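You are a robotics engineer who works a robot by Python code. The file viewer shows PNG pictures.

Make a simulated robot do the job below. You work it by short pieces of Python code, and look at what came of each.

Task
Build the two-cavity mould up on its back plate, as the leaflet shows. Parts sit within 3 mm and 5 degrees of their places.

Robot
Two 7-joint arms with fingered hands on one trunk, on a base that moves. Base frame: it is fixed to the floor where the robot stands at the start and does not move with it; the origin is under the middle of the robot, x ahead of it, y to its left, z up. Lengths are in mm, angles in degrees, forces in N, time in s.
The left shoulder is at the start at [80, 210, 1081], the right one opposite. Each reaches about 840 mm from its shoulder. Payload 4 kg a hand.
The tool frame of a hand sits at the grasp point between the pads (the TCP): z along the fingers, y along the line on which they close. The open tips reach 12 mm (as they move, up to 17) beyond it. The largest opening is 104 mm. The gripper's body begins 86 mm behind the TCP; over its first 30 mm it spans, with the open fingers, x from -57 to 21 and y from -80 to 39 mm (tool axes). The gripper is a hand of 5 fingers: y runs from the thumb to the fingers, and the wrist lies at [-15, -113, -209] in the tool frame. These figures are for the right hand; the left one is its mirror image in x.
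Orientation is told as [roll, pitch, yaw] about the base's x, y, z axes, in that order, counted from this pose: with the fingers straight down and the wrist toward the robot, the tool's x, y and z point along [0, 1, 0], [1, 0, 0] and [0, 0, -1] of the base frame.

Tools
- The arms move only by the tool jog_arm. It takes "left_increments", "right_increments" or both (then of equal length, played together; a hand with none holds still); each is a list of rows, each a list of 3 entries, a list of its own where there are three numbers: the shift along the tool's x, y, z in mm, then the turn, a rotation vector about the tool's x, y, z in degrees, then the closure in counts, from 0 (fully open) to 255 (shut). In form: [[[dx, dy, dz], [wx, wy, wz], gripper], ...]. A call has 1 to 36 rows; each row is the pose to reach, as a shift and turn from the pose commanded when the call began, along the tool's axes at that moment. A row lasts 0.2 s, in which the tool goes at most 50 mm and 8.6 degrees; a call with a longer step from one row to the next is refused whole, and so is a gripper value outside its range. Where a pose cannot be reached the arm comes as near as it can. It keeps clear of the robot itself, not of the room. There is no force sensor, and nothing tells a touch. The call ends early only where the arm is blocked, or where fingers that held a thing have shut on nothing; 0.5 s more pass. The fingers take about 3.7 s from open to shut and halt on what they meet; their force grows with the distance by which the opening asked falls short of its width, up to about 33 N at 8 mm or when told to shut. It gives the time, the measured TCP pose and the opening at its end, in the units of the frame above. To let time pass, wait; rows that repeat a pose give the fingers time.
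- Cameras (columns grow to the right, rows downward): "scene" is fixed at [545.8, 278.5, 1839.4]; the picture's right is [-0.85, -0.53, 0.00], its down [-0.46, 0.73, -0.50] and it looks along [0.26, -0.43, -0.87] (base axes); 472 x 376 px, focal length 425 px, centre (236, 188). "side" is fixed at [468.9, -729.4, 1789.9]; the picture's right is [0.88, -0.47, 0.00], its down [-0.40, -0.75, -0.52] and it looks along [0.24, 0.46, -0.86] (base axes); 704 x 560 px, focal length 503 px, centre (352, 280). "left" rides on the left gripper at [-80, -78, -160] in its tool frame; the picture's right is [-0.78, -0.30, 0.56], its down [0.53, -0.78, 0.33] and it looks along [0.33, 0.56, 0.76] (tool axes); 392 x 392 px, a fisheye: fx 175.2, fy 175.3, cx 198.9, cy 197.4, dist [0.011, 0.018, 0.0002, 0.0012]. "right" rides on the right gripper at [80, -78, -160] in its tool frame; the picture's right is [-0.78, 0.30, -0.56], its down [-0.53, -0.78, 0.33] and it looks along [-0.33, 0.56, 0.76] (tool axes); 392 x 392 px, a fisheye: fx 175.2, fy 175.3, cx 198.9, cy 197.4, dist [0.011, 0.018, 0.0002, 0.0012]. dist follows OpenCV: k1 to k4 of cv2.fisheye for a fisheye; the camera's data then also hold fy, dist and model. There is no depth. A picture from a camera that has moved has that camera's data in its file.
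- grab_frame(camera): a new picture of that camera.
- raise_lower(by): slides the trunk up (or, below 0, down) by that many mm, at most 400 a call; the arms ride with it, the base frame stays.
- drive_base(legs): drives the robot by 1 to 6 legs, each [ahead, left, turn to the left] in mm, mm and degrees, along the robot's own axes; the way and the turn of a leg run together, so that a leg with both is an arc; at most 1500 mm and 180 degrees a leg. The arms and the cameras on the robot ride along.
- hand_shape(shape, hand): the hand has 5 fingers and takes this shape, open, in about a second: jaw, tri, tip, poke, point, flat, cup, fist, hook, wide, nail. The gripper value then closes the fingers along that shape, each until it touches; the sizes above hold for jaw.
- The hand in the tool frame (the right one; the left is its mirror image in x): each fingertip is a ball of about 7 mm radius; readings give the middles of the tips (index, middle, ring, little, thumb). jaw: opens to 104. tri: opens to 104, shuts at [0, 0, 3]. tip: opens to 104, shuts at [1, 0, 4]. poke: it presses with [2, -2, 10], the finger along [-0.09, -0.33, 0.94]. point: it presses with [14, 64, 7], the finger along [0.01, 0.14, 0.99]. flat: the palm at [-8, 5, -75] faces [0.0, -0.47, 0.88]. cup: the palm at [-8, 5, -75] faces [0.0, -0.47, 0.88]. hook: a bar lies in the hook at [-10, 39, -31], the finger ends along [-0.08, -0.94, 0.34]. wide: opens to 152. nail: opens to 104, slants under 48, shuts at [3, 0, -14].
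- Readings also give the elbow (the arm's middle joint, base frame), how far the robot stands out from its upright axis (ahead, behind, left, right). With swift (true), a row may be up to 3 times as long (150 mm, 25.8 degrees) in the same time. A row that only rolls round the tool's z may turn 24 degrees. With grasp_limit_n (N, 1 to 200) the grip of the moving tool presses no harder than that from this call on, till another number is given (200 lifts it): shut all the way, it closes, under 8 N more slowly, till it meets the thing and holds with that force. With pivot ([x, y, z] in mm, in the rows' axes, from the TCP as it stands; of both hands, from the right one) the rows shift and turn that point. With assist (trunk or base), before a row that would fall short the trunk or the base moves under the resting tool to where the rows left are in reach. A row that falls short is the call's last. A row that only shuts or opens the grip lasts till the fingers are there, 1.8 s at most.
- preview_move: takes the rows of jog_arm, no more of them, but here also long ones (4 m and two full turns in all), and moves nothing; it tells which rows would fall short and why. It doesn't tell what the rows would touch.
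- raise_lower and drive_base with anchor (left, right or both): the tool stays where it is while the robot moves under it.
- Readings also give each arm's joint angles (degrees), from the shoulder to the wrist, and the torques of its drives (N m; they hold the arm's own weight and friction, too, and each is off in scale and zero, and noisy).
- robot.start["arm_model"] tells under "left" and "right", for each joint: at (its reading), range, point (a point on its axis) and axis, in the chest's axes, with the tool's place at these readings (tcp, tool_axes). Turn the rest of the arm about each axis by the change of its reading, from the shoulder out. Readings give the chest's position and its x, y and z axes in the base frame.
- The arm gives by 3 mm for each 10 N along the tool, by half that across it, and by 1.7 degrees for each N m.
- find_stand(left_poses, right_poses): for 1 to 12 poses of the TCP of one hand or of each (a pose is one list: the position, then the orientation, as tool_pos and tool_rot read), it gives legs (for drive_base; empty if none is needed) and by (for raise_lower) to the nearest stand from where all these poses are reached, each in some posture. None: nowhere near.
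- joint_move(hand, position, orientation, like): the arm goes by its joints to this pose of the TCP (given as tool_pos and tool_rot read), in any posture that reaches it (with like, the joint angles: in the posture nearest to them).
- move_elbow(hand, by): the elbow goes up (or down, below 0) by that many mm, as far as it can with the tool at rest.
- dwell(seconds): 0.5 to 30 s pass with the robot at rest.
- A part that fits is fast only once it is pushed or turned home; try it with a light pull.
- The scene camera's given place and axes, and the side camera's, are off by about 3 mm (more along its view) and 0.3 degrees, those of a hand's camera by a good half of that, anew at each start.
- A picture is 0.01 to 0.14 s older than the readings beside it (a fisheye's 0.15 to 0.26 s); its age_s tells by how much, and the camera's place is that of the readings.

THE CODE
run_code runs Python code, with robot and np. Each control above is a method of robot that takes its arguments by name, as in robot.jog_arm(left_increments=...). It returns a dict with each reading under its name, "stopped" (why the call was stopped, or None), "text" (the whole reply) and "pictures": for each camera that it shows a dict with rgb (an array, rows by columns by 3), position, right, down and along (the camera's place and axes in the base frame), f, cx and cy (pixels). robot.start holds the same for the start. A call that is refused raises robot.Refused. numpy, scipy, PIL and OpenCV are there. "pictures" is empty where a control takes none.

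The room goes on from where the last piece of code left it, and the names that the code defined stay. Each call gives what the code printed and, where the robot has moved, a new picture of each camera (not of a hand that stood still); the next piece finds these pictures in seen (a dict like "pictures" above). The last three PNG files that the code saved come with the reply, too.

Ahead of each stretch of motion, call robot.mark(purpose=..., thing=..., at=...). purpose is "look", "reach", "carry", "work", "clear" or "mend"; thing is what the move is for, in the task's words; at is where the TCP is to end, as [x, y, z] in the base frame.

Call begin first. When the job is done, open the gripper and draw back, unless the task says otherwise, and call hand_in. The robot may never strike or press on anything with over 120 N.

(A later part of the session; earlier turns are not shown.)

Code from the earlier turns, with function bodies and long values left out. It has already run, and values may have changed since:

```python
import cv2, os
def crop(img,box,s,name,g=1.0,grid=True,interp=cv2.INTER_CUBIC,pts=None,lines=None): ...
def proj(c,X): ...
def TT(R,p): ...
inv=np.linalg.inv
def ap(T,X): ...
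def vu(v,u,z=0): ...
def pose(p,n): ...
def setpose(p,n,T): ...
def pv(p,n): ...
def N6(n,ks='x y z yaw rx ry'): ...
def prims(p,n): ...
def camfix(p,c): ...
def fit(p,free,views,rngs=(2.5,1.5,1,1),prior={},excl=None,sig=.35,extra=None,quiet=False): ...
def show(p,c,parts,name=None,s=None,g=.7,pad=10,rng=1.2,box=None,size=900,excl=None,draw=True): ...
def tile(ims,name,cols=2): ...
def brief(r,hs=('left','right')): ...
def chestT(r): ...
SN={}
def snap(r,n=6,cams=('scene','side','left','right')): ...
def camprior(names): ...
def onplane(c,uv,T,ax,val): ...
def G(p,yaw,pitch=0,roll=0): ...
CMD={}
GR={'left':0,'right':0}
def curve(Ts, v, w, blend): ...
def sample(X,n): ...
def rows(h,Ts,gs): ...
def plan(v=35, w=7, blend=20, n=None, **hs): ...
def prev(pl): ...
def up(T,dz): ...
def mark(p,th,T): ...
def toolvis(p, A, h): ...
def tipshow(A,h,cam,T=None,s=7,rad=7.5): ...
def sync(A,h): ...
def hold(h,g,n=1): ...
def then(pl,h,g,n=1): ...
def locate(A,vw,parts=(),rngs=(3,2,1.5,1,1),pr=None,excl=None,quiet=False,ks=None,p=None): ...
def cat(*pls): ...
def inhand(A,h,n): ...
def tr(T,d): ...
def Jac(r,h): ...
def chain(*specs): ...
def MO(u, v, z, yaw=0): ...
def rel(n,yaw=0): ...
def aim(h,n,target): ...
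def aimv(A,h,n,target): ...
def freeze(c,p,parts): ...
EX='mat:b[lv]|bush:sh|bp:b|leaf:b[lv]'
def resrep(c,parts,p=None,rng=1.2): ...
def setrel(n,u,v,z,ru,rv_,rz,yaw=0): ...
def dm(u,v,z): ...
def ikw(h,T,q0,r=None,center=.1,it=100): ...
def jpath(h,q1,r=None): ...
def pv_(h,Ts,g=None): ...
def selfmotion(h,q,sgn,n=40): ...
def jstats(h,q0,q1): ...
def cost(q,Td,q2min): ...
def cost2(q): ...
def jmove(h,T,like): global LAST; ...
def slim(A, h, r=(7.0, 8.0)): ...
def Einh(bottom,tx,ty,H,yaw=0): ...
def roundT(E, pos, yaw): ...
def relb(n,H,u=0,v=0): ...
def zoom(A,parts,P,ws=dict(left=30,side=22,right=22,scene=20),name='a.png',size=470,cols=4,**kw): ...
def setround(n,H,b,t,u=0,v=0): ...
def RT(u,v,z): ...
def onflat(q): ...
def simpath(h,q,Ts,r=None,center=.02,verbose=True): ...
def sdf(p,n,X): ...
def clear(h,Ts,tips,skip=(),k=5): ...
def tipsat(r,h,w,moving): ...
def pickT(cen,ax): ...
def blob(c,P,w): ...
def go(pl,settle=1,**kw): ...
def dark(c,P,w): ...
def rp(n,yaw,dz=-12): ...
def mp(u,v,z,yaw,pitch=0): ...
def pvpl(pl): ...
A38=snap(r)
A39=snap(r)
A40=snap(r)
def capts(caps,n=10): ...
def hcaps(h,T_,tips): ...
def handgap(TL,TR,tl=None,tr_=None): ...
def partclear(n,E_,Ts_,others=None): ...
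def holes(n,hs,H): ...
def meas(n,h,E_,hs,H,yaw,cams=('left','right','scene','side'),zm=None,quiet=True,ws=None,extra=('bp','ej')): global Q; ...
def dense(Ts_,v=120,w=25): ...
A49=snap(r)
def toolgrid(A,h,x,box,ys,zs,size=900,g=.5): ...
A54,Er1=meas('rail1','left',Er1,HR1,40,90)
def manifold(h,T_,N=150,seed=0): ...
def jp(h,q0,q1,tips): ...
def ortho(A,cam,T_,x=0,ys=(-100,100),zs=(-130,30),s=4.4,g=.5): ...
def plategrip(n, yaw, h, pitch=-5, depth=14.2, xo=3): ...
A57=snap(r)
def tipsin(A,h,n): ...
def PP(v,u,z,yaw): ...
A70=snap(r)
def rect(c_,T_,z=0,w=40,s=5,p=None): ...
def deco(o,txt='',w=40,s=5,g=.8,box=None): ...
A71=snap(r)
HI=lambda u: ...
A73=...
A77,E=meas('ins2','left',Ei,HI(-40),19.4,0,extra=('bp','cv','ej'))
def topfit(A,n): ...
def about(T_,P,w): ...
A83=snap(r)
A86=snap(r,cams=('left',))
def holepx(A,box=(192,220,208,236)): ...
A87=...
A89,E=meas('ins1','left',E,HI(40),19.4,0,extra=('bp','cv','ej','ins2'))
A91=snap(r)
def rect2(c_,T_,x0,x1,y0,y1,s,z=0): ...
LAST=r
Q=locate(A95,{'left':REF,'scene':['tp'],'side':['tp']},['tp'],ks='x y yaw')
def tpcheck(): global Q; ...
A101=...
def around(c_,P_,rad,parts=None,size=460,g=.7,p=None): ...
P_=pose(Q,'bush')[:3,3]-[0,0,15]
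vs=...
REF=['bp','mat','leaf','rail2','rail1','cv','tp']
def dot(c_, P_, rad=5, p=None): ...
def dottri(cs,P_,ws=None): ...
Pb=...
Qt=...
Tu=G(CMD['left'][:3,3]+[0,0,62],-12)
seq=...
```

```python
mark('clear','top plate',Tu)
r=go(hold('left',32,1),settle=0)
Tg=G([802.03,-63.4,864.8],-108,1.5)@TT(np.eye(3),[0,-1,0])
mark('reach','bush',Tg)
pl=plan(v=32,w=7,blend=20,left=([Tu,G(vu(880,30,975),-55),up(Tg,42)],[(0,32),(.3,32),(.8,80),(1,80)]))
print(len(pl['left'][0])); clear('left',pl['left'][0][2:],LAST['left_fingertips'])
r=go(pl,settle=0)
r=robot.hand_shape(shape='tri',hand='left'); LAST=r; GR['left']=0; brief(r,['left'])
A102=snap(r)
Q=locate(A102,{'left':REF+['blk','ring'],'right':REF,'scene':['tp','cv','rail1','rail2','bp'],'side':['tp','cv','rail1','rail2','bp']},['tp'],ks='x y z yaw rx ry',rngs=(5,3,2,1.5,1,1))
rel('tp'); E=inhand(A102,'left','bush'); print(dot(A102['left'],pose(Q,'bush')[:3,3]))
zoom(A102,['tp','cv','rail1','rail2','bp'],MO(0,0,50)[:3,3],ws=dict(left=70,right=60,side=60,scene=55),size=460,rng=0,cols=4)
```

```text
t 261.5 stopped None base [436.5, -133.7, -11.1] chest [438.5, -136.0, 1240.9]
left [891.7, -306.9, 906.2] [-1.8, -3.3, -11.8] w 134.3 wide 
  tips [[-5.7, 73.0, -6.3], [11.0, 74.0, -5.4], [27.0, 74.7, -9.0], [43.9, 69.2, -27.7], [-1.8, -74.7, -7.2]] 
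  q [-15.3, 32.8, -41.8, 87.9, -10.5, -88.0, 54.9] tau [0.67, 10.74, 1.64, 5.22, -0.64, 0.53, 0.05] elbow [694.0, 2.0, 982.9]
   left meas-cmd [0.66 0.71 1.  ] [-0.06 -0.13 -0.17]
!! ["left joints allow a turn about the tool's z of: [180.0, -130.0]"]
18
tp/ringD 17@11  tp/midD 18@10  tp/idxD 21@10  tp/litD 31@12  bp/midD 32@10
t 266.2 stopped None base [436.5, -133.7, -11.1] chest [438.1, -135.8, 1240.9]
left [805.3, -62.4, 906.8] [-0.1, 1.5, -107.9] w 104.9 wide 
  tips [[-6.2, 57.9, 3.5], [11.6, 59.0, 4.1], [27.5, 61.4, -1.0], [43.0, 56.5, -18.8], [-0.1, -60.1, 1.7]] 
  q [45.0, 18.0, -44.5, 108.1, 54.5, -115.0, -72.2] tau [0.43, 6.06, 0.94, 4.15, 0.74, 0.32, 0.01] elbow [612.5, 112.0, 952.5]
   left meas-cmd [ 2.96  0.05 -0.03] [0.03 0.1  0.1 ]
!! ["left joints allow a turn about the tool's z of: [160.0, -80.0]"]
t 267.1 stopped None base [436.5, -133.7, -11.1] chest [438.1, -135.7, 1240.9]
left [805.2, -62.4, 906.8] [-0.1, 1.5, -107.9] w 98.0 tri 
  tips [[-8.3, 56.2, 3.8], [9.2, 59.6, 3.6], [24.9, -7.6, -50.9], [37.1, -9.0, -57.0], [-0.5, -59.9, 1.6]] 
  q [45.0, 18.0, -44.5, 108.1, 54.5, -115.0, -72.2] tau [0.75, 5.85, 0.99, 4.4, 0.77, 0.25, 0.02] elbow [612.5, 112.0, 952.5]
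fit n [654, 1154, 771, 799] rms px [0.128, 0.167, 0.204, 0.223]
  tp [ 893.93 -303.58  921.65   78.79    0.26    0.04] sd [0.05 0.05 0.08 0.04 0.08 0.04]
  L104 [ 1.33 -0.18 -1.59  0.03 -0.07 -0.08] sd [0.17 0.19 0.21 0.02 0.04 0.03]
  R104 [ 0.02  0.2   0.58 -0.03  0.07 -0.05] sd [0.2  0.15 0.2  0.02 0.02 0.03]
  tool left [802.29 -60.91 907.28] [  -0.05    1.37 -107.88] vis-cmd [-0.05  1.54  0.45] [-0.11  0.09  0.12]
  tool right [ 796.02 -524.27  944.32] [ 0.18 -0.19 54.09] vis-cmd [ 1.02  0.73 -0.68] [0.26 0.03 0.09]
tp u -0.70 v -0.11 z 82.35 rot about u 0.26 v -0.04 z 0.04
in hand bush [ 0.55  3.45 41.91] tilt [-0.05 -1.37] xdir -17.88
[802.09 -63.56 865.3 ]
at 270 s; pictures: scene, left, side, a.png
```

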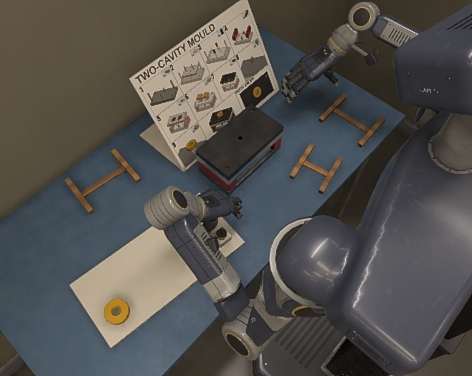

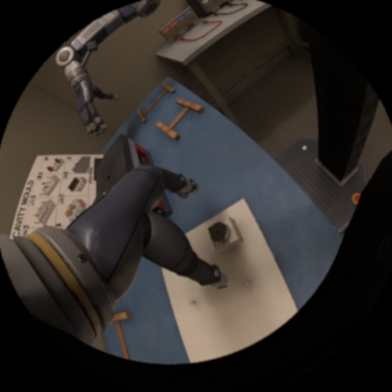

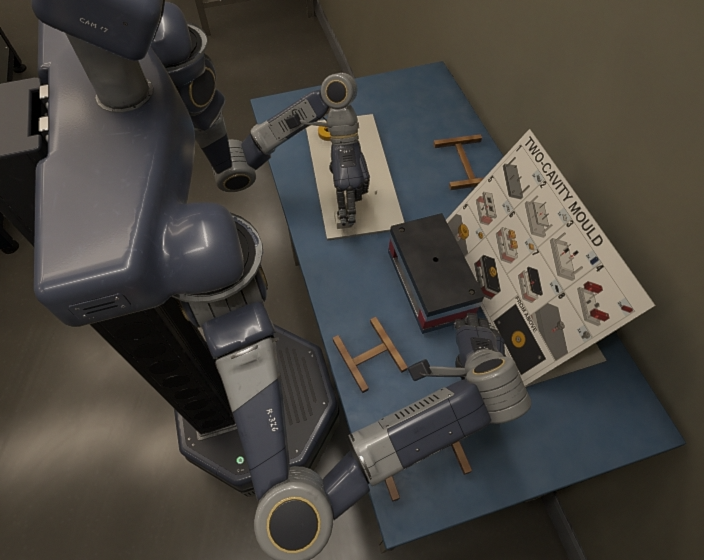

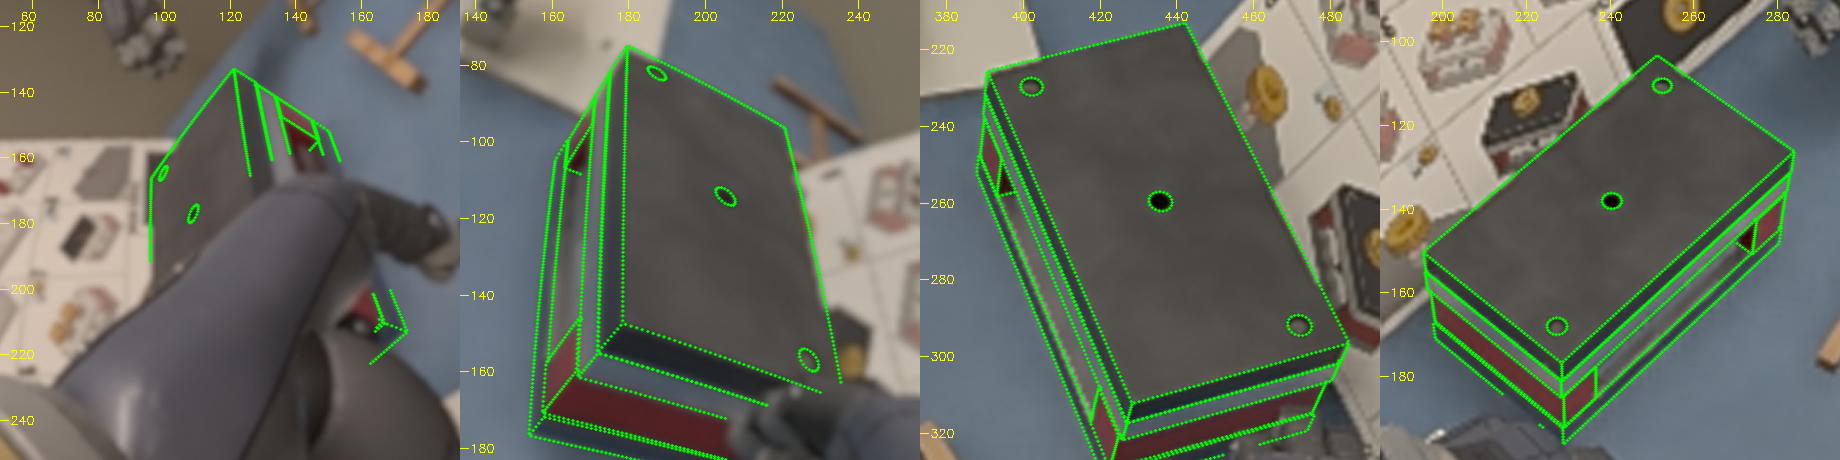

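```python
sync(A102,'left')
r=go(plan(n=11,left=([up(Tg,1.5)],[(0,10),(.9,158),(1,158)])),settle=1,grasp_limit_n=200)
A103=snap(r); slim(A103,'left')
Q=locate(A103,{'left':REF+['blk','ring']},[],rngs=(4,3,2,1.5,1,1)); E=inhand(A103,'left','bush'); print(dot(A103['left'],pose(Q,'bush')[:3,3]))
tile([around(A103[c_],pose(Q,'bush')[:3,3],42,size=450,g=.6) for c_ in('left','right','side','scene')],'a.png',4)
```

```text
t 275.0 stopped None base [436.5, -133.7, -11.1] chest [438.0, -135.8, 1240.9]
left [803.2, -63.8, 865.7] [-0.1, 1.5, -107.9] w 49.3 tri 
  tips [[-7.5, 42.6, 3.8], [8.4, 25.6, 3.8], [24.8, -6.8, -54.8], [36.0, -8.5, -61.7], [-0.4, -28.1, 2.6]] 
  q [47.3, 12.4, -45.9, 104.3, 48.1, -111.3, -80.4] tau [0.62, 5.41, 0.72, 4.72, 0.79, 0.13, 0.03] elbow [586.0, 101.2, 942.6]
   left meas-cmd [ 0.86 -1.35 -0.63] [0.03 0.1  0.1 ]
!! ["left joints allow a turn about the tool's z of: [160.0, -70.0]"]
fit n [766] rms px [0.157]
  L105 [ 0.96 -0.97 -1.26  0.06  0.1   0.02] sd [0.12 0.14 0.17 0.01 0.03 0.03]
  tool left [801.49 -61.71 866.62] [  -0.06    1.32 -107.9 ] vis-cmd [-0.85  0.74  0.29] [-0.15  0.11  0.1 ]
in hand bush [1.03 1.48 1.28] tilt [-0.06 -1.32] xdir -17.9
[802.28 -63.48 865.3 ]
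at 275 s; pictures: scene, left, side, a.png
```

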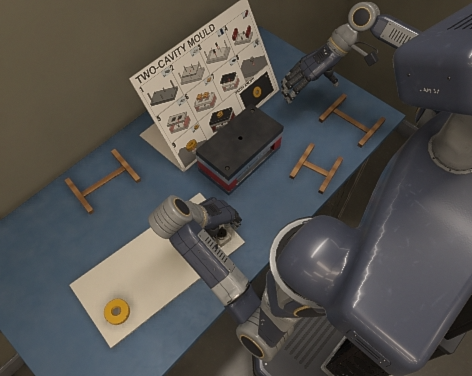

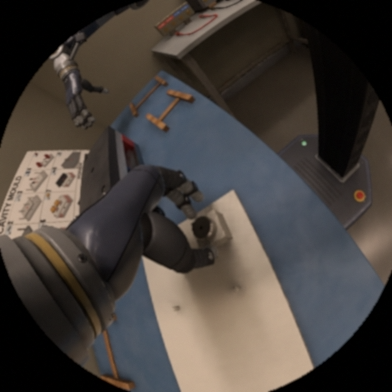

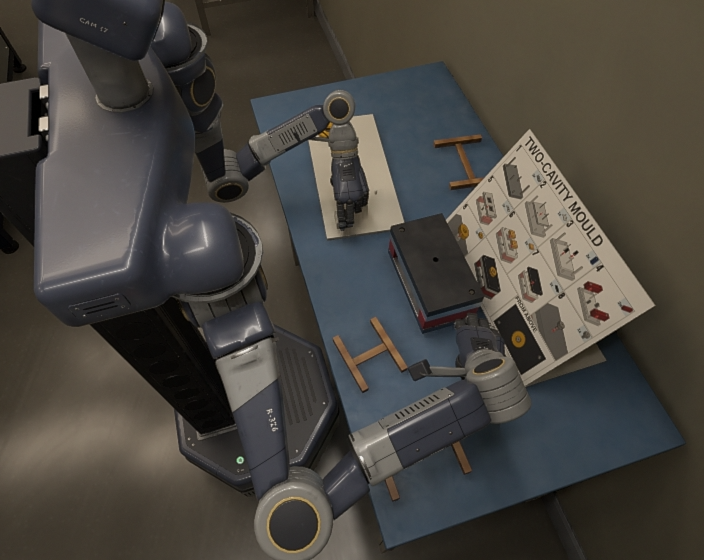

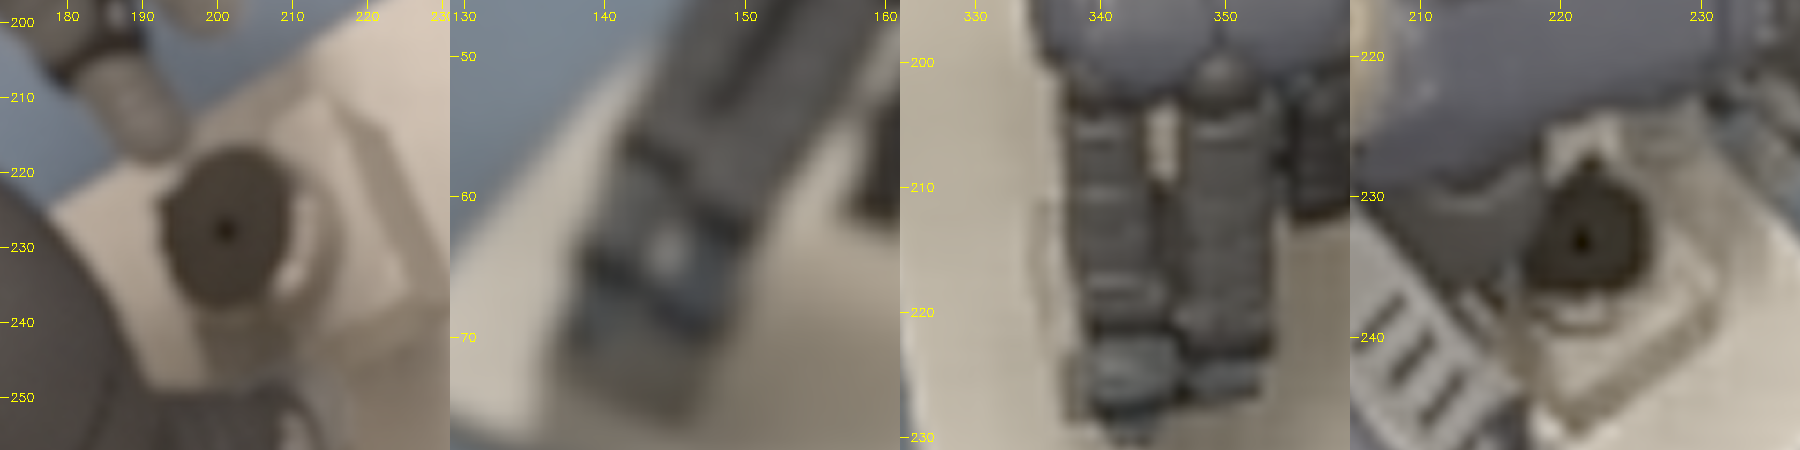

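```python
T1=CMD['left']@TT(np.eye(3),[1.0,.3,1.8])
r=go({'left':([T1,T1,T1],[158,158,168])},settle=0)
A104=snap(r); slim(A104,'left')
Q=locate(A104,{'left':REF+['blk','ring']},[],rngs=(4,3,2,1.5,1,1)); E=inhand(A104,'left','bush'); print(dot(A104['left'],pose(Q,'bush')[:3,3]))
tile([around(A104[c_],pose(Q,'bush')[:3,3],42,size=450,g=.6) for c_ in('left','scene')],'a.png',2)
```

```text
t 276.4 stopped None base [436.5, -133.7, -11.1] chest [438.0, -135.8, 1240.9]
left [803.3, -63.7, 863.3] [-0.1, 1.5, -107.9] w 35.6 tri 
  tips [[-7.4, 24.8, 3.9], [9.7, 25.0, 4.0], [24.3, -6.8, -55.4], [36.0, -8.5, -61.7], [0.0, -26.9, 3.0]] 
  q [47.1, 12.5, -45.9, 104.0, 48.1, -110.9, -80.4] tau [0.87, 4.86, 0.76, 4.92, 0.82, 0.15, 0.04] elbow [589.1, 98.4, 944.0]
   left meas-cmd [ 0.09 -0.7  -1.22] [0.03 0.1  0.1 ]
!! ["left joints allow a turn about the tool's z of: [160.0, -70.0]"]
fit n [779] rms px [0.154]
  L106 [ 1.76 -0.11 -1.24 -0.08  0.09 -0.05] sd [0.11 0.14 0.16 0.01 0.03 0.03]
  tool left [802.38 -62.55 865.38] [  -0.05    1.34 -107.9 ] vis-cmd [-0.84  0.45  0.86] [-0.14  0.1   0.1 ]
in hand bush [-0.07  0.92  0.06] tilt [-0.05 -1.34] xdir -17.89
[802.28 -63.67 865.3 ]
at 276 s; pictures: scene, left, side, a.png
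```

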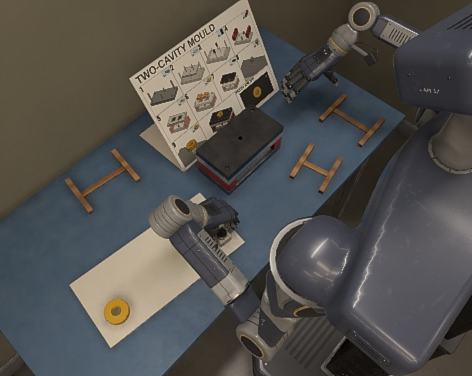

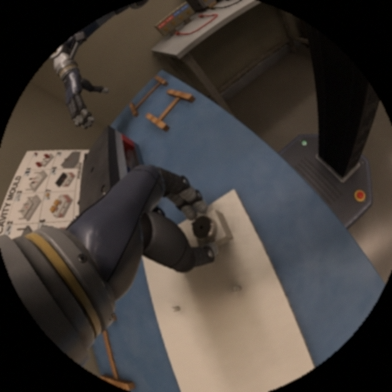

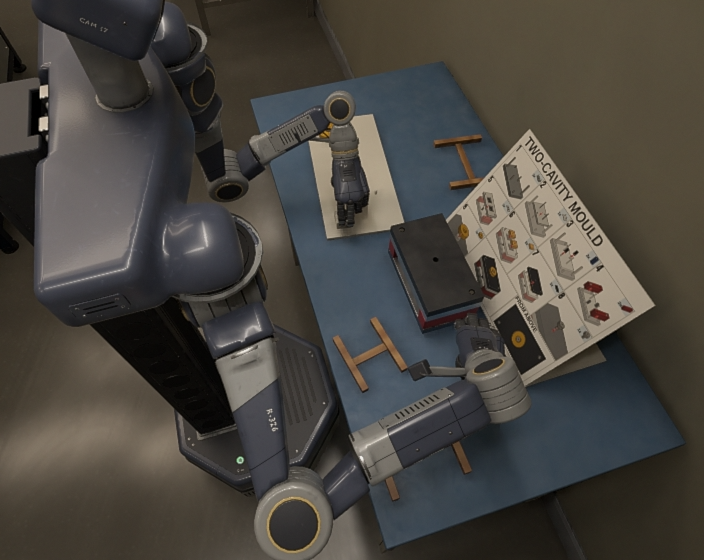

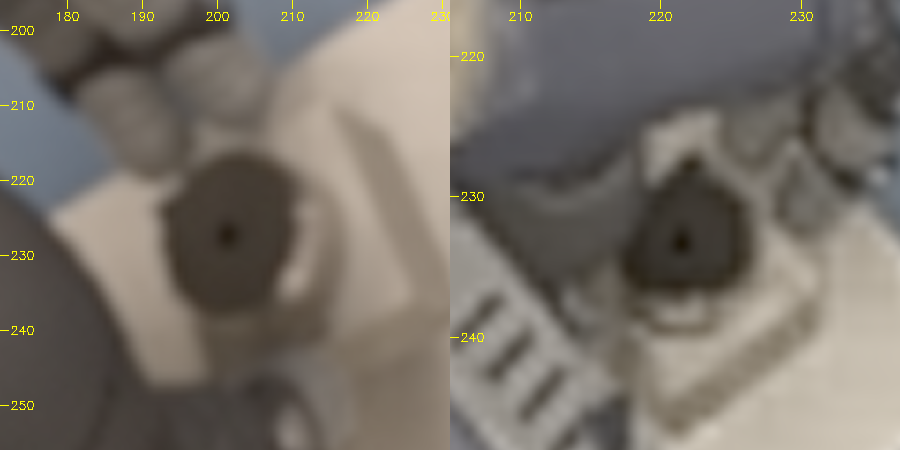

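```python
T1=CMD['left']@TT(np.eye(3),[0,0,.9])
r=go({'left':([T1,T1,T1],[168,168,215])},settle=0,grasp_limit_n=6)
A105=snap(r); slim(A105,'left')
Q=locate(A105,{'left':REF+['blk','ring']},[],rngs=(4,3,2,1.5,1,1)); E=inhand(A105,'left','bush'); print(dot(A105['left'],pose(Q,'bush')[:3,3]))
tile([around(A105[c_],pose(Q,'bush')[:3,3],42,size=450,g=.6) for c_ in('left','scene')],'a.png',2)
```

```text
t 278.2 stopped None base [436.5, -133.7, -11.1] chest [438.0, -134.9, 1239.7]
left [804.0, -64.4, 865.2] [-0.1, 1.4, -108.0] w 24.8 tri 
  tips [[-8.5, 19.0, 4.3], [10.0, 21.5, 3.3], [25.4, -6.4, -59.0], [35.8, -8.1, -66.6], [0.2, -18.2, 2.0]] 
  q [47.0, 12.6, -45.9, 103.8, 48.3, -110.8, -80.5] tau [1.09, 5.56, 1.08, 4.13, 0.07, 0.23, -0.05] elbow [586.7, 98.1, 944.0]
   left meas-cmd [ 0.78 -1.42  1.58] [-0.06  0.13  0.  ]
!! ["left joints allow a turn about the tool's z of: [160.0, -70.0]"]
fit n [753] rms px [0.156]
  L107 [ 1.55 -0.4  -0.35 -0.05  0.03 -0.05] sd [0.12 0.14 0.17 0.01 0.03 0.03]
  tool left [802.55 -63.44 865.41] [  -0.03    1.2  -107.97] vis-cmd [-0.67 -0.47  1.8 ] [-0.28  0.12  0.03]
in hand bush [-0.51  0.12  0.11] tilt [-0.03 -1.2 ] xdir -17.96
[802.25 -65.55 865.3 ]
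at 278 s; pictures: scene, left, side, a.png
```

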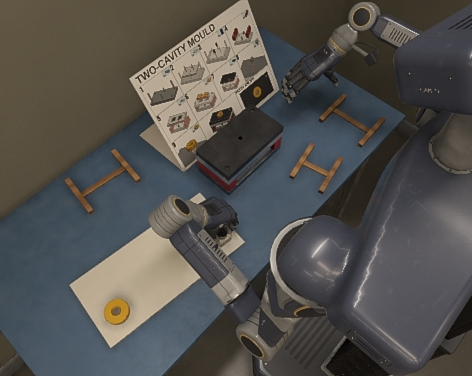

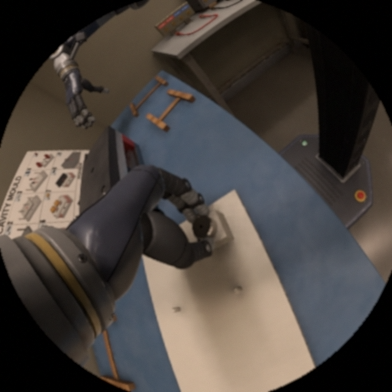

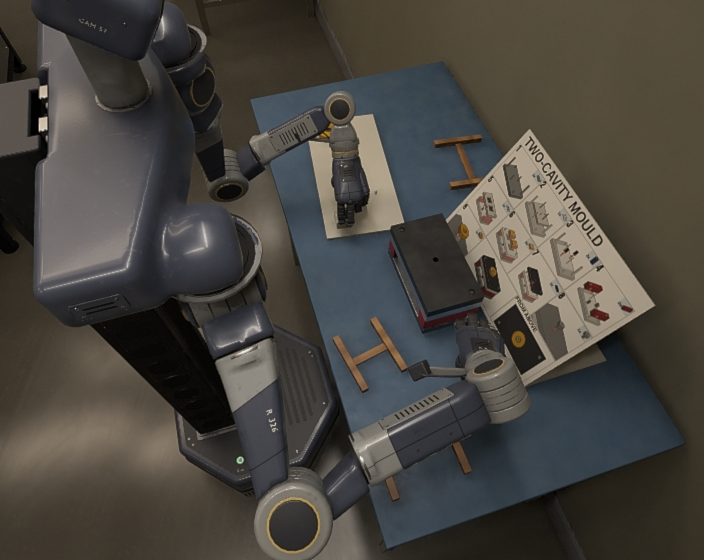

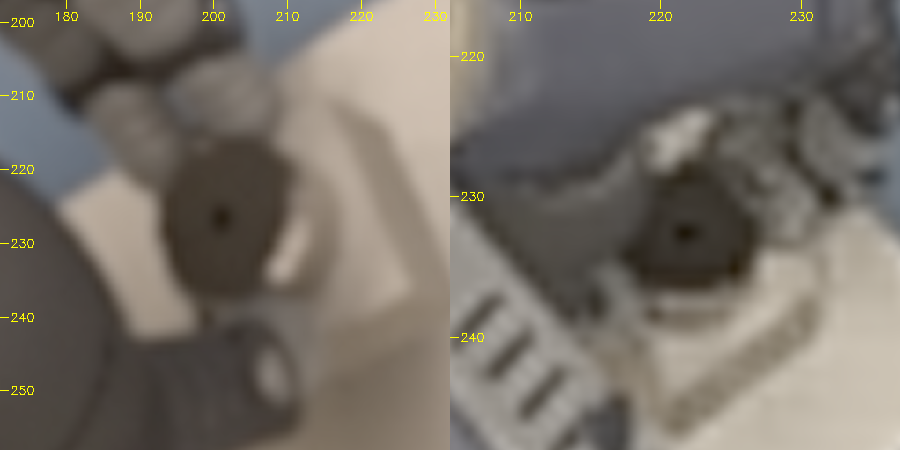

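```python
mark('carry','bush',G(MO(0,0,96)[:3,3],-108))
r=go(plan(n=5,left=([up(CMD['left'],7)],None)),settle=2)
A106=snap(r); slim(A106,'left')
Q=locate(A106,{'left':REF+['blk','ring']},[],rngs=(4,3,2,1.5,1,1))
Pb=dottri([A106['left'],A106['scene']],toolvis(Q,A106,'left')[:3,3]+[0,-1.5,0]); print(ap(inv(toolvis(Q,A106,'left')),Pb))
tile([around(A106[c_],Pb,42,size=450,g=.6) for c_ in('left','scene','side','right')],'a.png',4)
```

```text
t 279.7 stopped None base [436.5, -133.6, -11.1] chest [438.7, -135.7, 1239.4]
left [804.1, -63.2, 870.2] [-0.1, 1.5, -107.9] w 24.4 tri 
  tips [[-9.3, 18.9, 3.8], [8.9, 19.1, 3.9], [25.7, -4.9, -63.6], [36.7, -6.2, -68.1], [0.2, -18.2, 2.0]] 
  q [46.8, 13.1, -45.6, 104.6, 48.8, -111.6, -79.4] tau [0.56, 5.34, 0.46, 4.86, 0.87, 0.19, 0.04] elbow [591.6, 100.4, 942.8]
   left meas-cmd [ 0.88 -0.22 -0.42] [0.03 0.1  0.1 ]
!! ["left joints allow a turn about the tool's z of: [160.0, -70.0]"]
fit n [766] rms px [0.142]
  L108 [ 1.7  -0.8  -1.55 -0.05  0.05 -0.13] sd [0.12 0.15 0.17 0.01 0.03 0.03]
  tool left [802.09 -62.75 871.01] [  -0.07    1.37 -107.85] vis-cmd [-1.13  0.22  0.39] [-0.1   0.11  0.15]
dot [799.78 -61.76 876.42] res [0.14, 0.39]
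[-2.51 -0.37 -5.4 ]
at 280 s; pictures: scene, left, side, a.png
```

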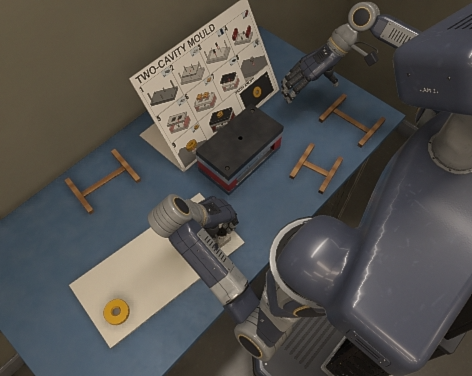

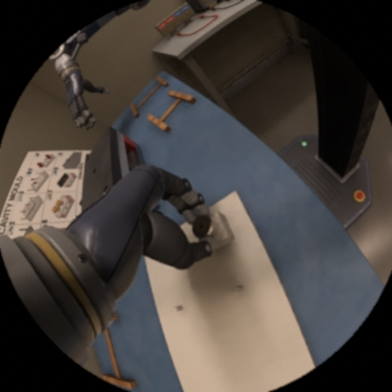

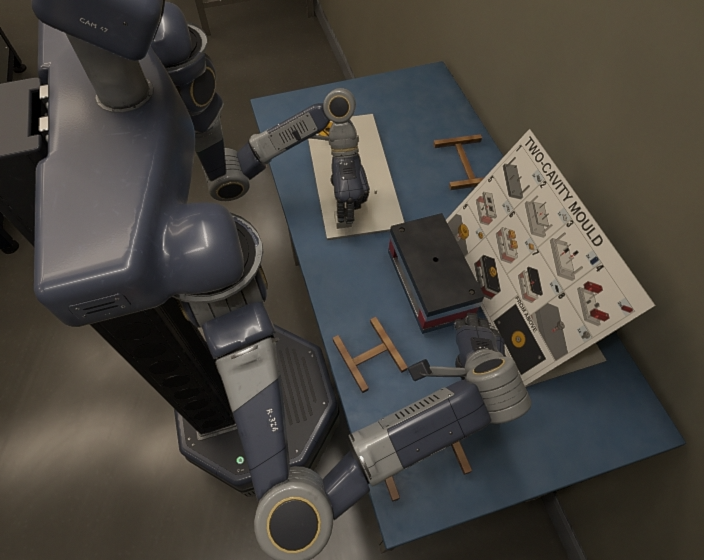

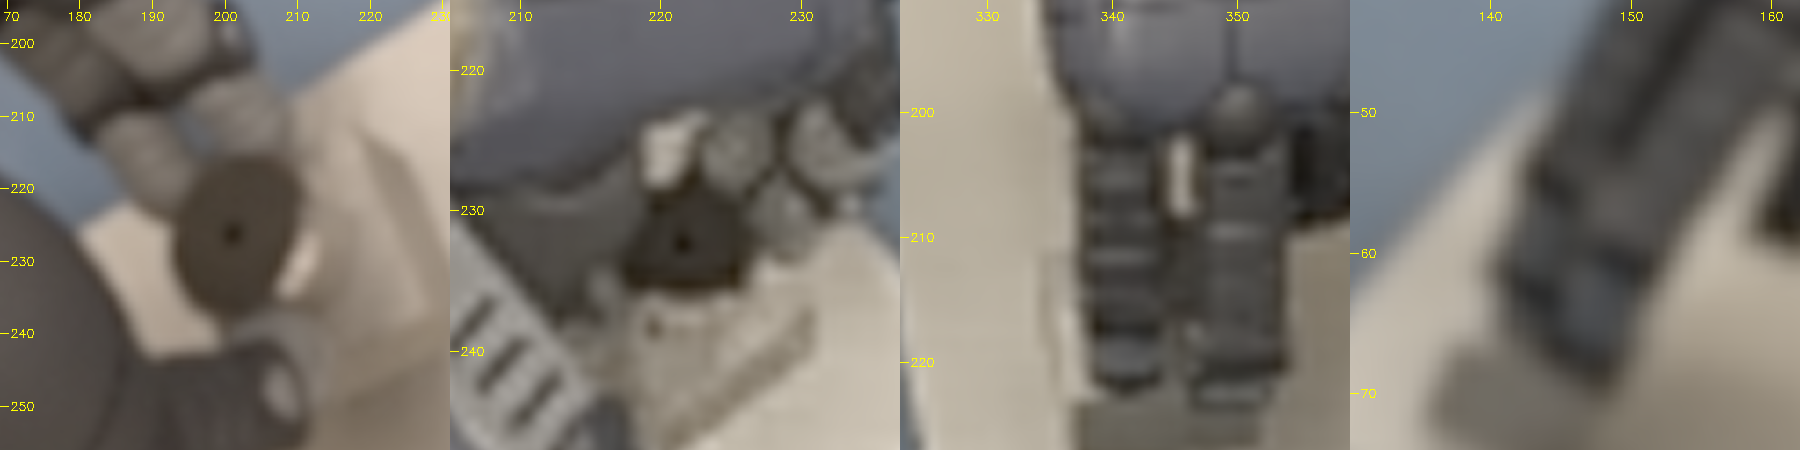

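```python
r=go(plan(n=6,left=([up(CMD['left'],24)],None)),settle=1)
A107=snap(r,cams=('left',)); print(holepx(A106,(196,221,206,231)),holepx(A107,(196,221,206,231)))
crop(A107['left']['avg'],[170,195,235,260],8,'b.png',.6)
assert r['left_grip_width']>21 and np.linalg.norm(holepx(A106,(196,221,206,231))-holepx(A107,(196,221,206,231)))<1.2
Pc=pose(Q,'tp')[:3,3]
Thov=G(Pc+[0,0,50],-106,1.5)@TT(np.eye(3),[0,-2,0])
pl=plan(v=24,w=6,blend=25,left=([up(CMD['left'],45),G(vu(850,20,985),-104,1.5),tr(Thov,dm(20,-10,14)),Thov],None)); print(len(pl['left'][0]))
Eb=inv(toolvis(Q,A106,'left'))@TT(np.eye(3),toolvis(Q,A106,'left')[:3,3]); Eb[:3,3]=[0,2.2,0]
partclear('bush',Eb,pl['left'][0])
r=go(pl,settle=2)
A108=snap(r); slim(A108,'left')
Q=locate(A108,{'left':REF,'right':REF},[],rngs=(4,3,2,1.5,1,1)); setpose(Q,'bush',toolvis(Q,A108,'left')@Eb)
P_=pose(Q,'bush')[:3,3]-[0,0,22]
tile([around(A108[c_],P_,40,pa,size=450,g=.55) for pa in(None,['bush','tp']) for c_ in('left','right','side','scene')],'a.png',4)
```

```text
t 281.2 stopped None base [436.5, -133.7, -11.1] chest [438.7, -135.7, 1239.4]
left [802.6, -64.5, 894.5] [-0.1, 1.5, -107.9] w 21.4 tri 
  tips [[-9.3, 18.9, 3.8], [9.2, 18.5, 3.9], [24.8, -3.7, -65.7], [37.4, -4.0, -70.3], [-1.2, -18.4, 3.2]] 
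  q [45.0, 16.0, -44.6, 107.3, 52.2, -114.0, -74.5] tau [0.55, 5.94, 0.86, 4.72, 0.84, 0.19, 0.12] elbow [603.9, 107.8, 949.9]
   left meas-cmd [-0.62 -1.52 -0.12] [0.03 0.1  0.1 ]
!! ["left joints allow a turn about the tool's z of: [160.0, -70.0]"]
[201.04 226.29] [201.64 226.48]
16
blk 15 | blk 30 | blk 48 | blk 63 | blk 75 | tp 66 | tp 50 | tp 36 | tp 31 | tp 31 | tp 31 | tp 31 | tp 30 | tp 25 | tp 20 | tp 18
t 284.9 stopped None base [436.5, -133.7, -11.1] chest [439.6, -135.3, 1240.8]
left [897.0, -302.9, 971.3] [-0.1, 1.7, -105.8] w 22.0 tri 
  tips [[-9.3, 18.9, 3.8], [9.2, 18.5, 3.9], [24.8, -3.7, -65.7], [37.4, -4.0, -70.3], [-0.3, -18.2, 2.8]] 
  q [3.4, 57.7, -49.7, 71.0, 68.9, -85.1, -44.6] tau [1.11, 13.32, 3.52, 4.28, 0.65, 0.7, 0.02] elbow [800.9, 41.9, 1068.1]
   left meas-cmd [ 2.51 -1.24 -0.4 ] [0.22 0.04 0.2 ]
!! ["left joints allow a turn about the tool's z of: [80.0, -120.0]"]
fit n [526, 1151] rms px [0.197, 0.169]
  L110 [ 1.86 -0.7   0.47  0.01 -0.   -0.22] sd [0.18 0.25 0.11 0.03 0.05 0.03]
  R110 [ 0.18  0.44  0.65 -0.09  0.07 -0.06] sd [0.19 0.13 0.22 0.02 0.02 0.03]
  tool left [ 894.97 -303.01  971.75] [   0.11    1.47 -105.69] vis-cmd [ 0.49 -1.35  0.04] [-0.06 -0.1   0.31]
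  tool right [ 796.19 -524.57  944.29] [ 0.15 -0.18 54.15] vis-cmd [ 1.19  0.43 -0.71] [0.23 0.02 0.15]
at 285 s; pictures: scene, left, side, b.png, a.png
```

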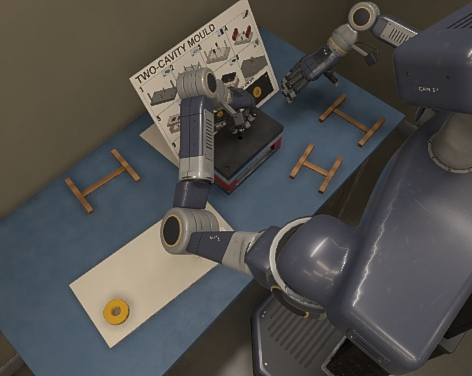

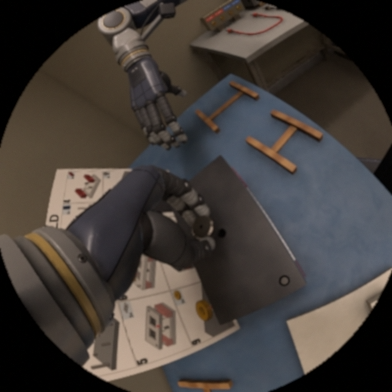

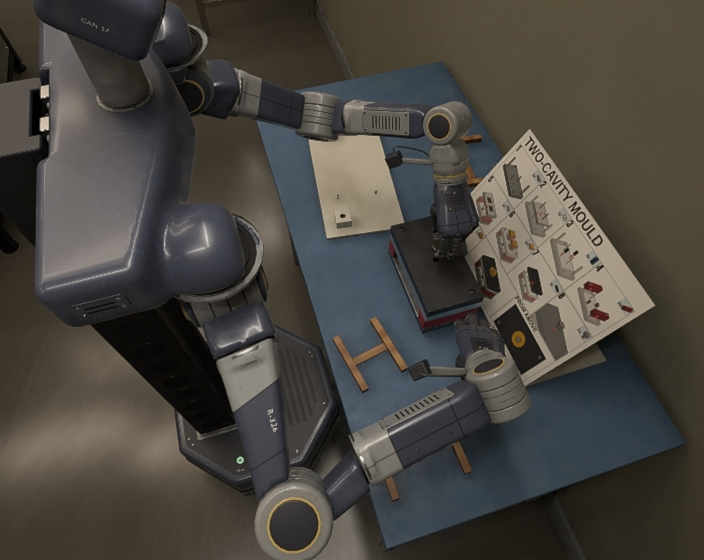

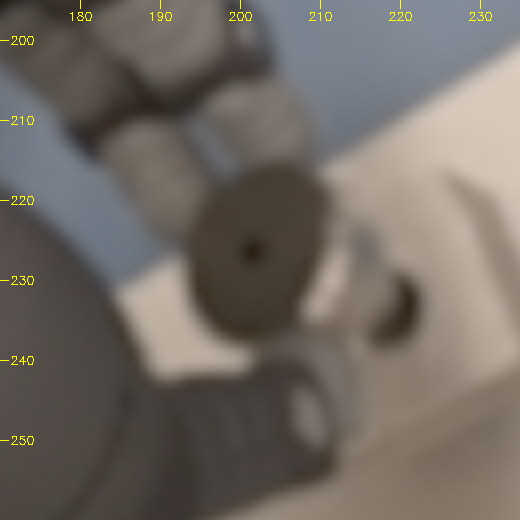

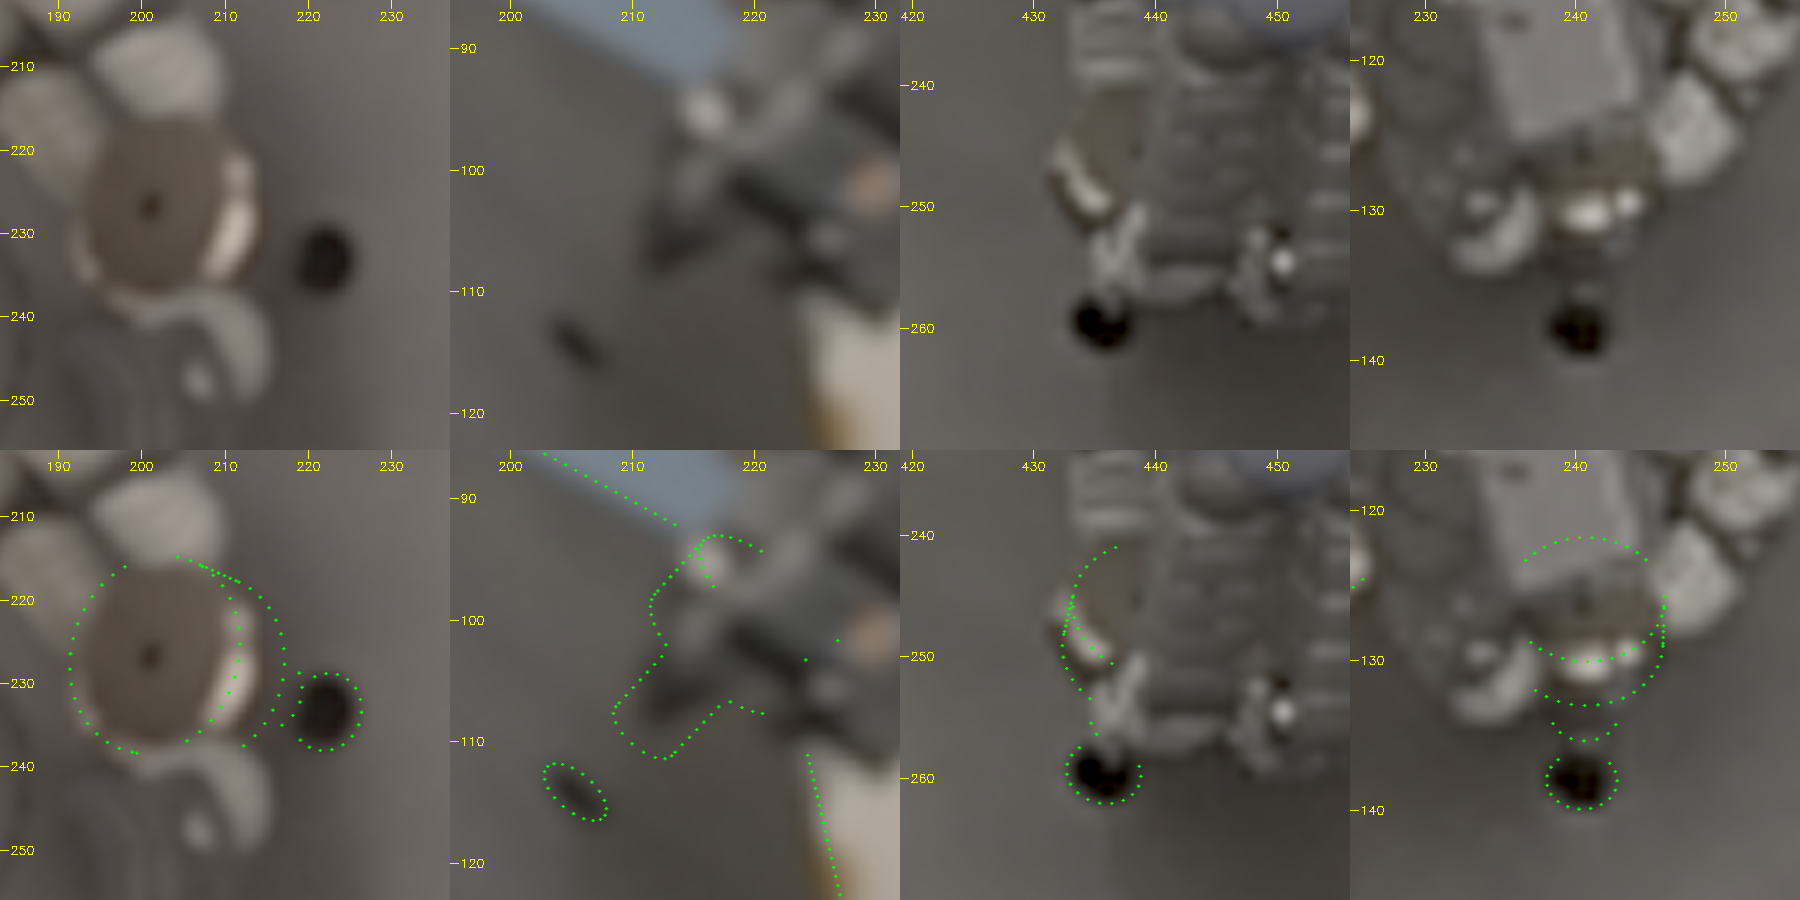

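```python
A108=snap(LAST,n=24); slim(A108,'left')
Q=locate(A108,{'left':REF,'right':REF},[],rngs=(4,3,2,1.5,1,1),quiet=True)
def dottri2(cs,P_,rad=3.5):
    M=np.zeros((3,3)); b=np.zeros(3); L=[]
    for c_ in cs:
        cc=camfix(Q,c_); X=dot(c_,P_,rad); d=X-cc['position']; n_=np.linalg.norm(d); d/=n_; W=(np.eye(3)-np.outer(d,d))/(.25**2+(.2*n_/cc['f'])**2); M+=W; b+=W@X; L.append((X,d))
    X0=np.linalg.solve(M,b); print('dot',X0,'res',[round(float(np.linalg.norm(np.cross(X-X0,d))),2) for X,d in L]); return X0
Pb=dottri2([A108[c_] for c_ in('left','side','scene')],pose(Q,'bush')[:3,3]); print('rel hole',ap(inv(pose(Q,'tp')),Pb),'in hand',ap(inv(toolvis(Q,A108,'left')),Pb))
def upright(c_,P_,w=24,z0=-10,z1=62,s=9):
    # picture on the upright plane through P that faces the camera
    cc=camfix(Q,c_); d=P_-cc['position']; e=np.cross(d,[0,0,1]); e/=np.linalg.norm(e)
    X,Z=np.meshgrid(np.arange(-w,w,1/s)+.5/s,np.arange(z1,z0,-1/s)); U=proj(cc,P_+X.reshape(-1,1)*e+Z.reshape(-1,1)*[0,0,1]).reshape(*X.shape,2).astype(np.float32)
    return cv2.remap(np.float32(c_['avg']),U[...,0]-.5,U[...,1]-.5,cv2.INTER_CUBIC),e
def updeco(o,lo,hi,txt='',w=24,z0=-10,z1=62,s=9):
    o=(np.clip((o-lo)/(hi-lo),0,1)*255).astype(np.uint8).copy()
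    for x in(-13.4,-6,0,6,13.4):
        for z_ in range(0,z1,5): cv2.circle(o,(int((x+w)*s),int((z1-z_)*s)),2 if z_%10==0 else 1,(0,255,0),-1)
    cv2.putText(o,txt,(3,14),0,.45,(255,255,0),1); return o
Pc=pose(Q,'tp')[:3,3]; ims=[]
for c_ in('left','right','side','scene'):
    o,e=upright(A108[c_],Pc); m_=np.median(o[400:560]); ims.append(updeco(o,m_*.45,m_*1.7,'%s right=%s'%(c_,(pose(Q,'tp')[:3,:3].T@e*[1,-1,1]).round(2)[:2])))
tile(ims,'a.png',4)
```

```text
dot [ 893.35 -303.14  973.64] res [0.78, 1.61, 0.7]
rel hole [ 0.29  0.89 51.98] in hand [-1.52  0.51 -1.91]
at 285 s; pictures: a.png
```

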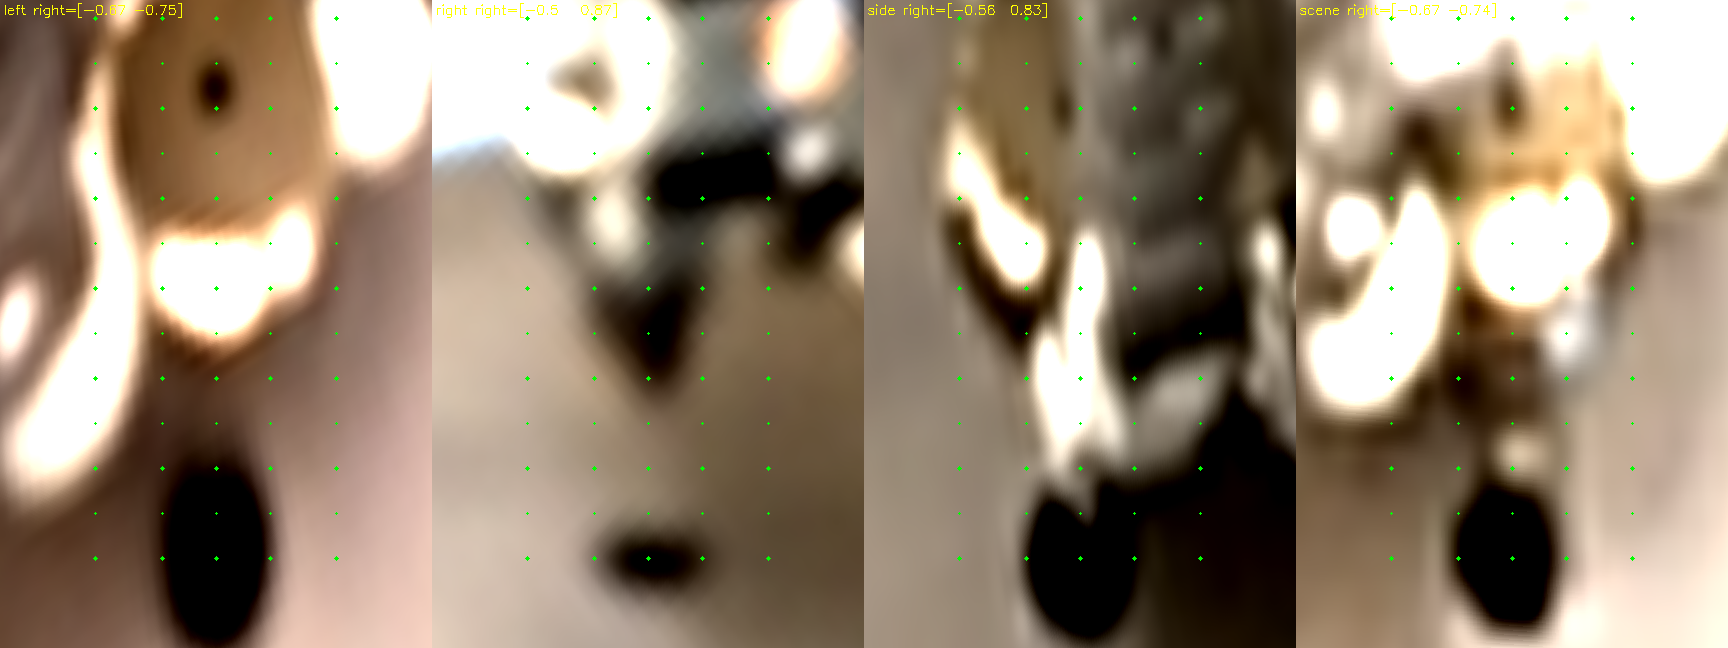

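```python
T1=tr(CMD['left'],dm(.4,-.1,-17))
r=go(plan(n=5,left=([T1],None)),settle=1)
def bushview():
    global Q
    A=snap(LAST,n=16); slim(A,'left')
    Q=locate(A,{'left':REF,'right':REF},[],rngs=(4,3,2,1.5,1,1),quiet=True,excl='tp:c')
    Tv=toolvis(Q,A,'left'); print('vis-cmd',Tv[:3,3]-CMD['left'][:3,3],'pinch centre rel hole (u,v,z)',ap(inv(pose(Q,'tp'))@Tv,[0,2,0])*[1,-1,1],'dot px',holepx(A,(196,221,206,231))); ims=[]
    for c_ in('left','right','side','scene'):
        o,e=upright(A[c_],Pc); ims.append(updeco(o,5,110,c_))
    tile(ims,'a.png',4); return A
print(holepx(A108,(196,221,206,231)))
A109=bushview()
```

```text
t 286.4 stopped None base [436.5, -133.7, -11.1] chest [439.5, -135.3, 1240.8]
left [896.0, -303.7, 953.6] [-0.1, 1.6, -105.7] w 22.3 tri 
  tips [[-9.3, 18.9, 3.8], [9.2, 18.5, 3.9], [24.8, -3.7, -65.7], [37.4, -4.0, -70.3], [-0.3, -18.2, 2.8]] 
  q [3.7, 55.7, -50.3, 70.3, 68.0, -83.5, -46.3] tau [0.69, 13.67, 3.75, 4.49, 0.72, 0.57, 0.04] elbow [797.9, 41.6, 1058.1]
   left meas-cmd [ 1.53 -2.45 -1.1 ] [0.12 0.07 0.3 ]
!! ["left joints allow a turn about the tool's z of: [80.0, -130.0]"]
[201.07 226.88]
vis-cmd [ 1.1  -0.88 -1.4 ] pinch centre rel hole (u,v,z) [-0.27  1.02 31.61] dot px [201.08 226.85]
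at 286 s; pictures: scene, left, side, a.png
```

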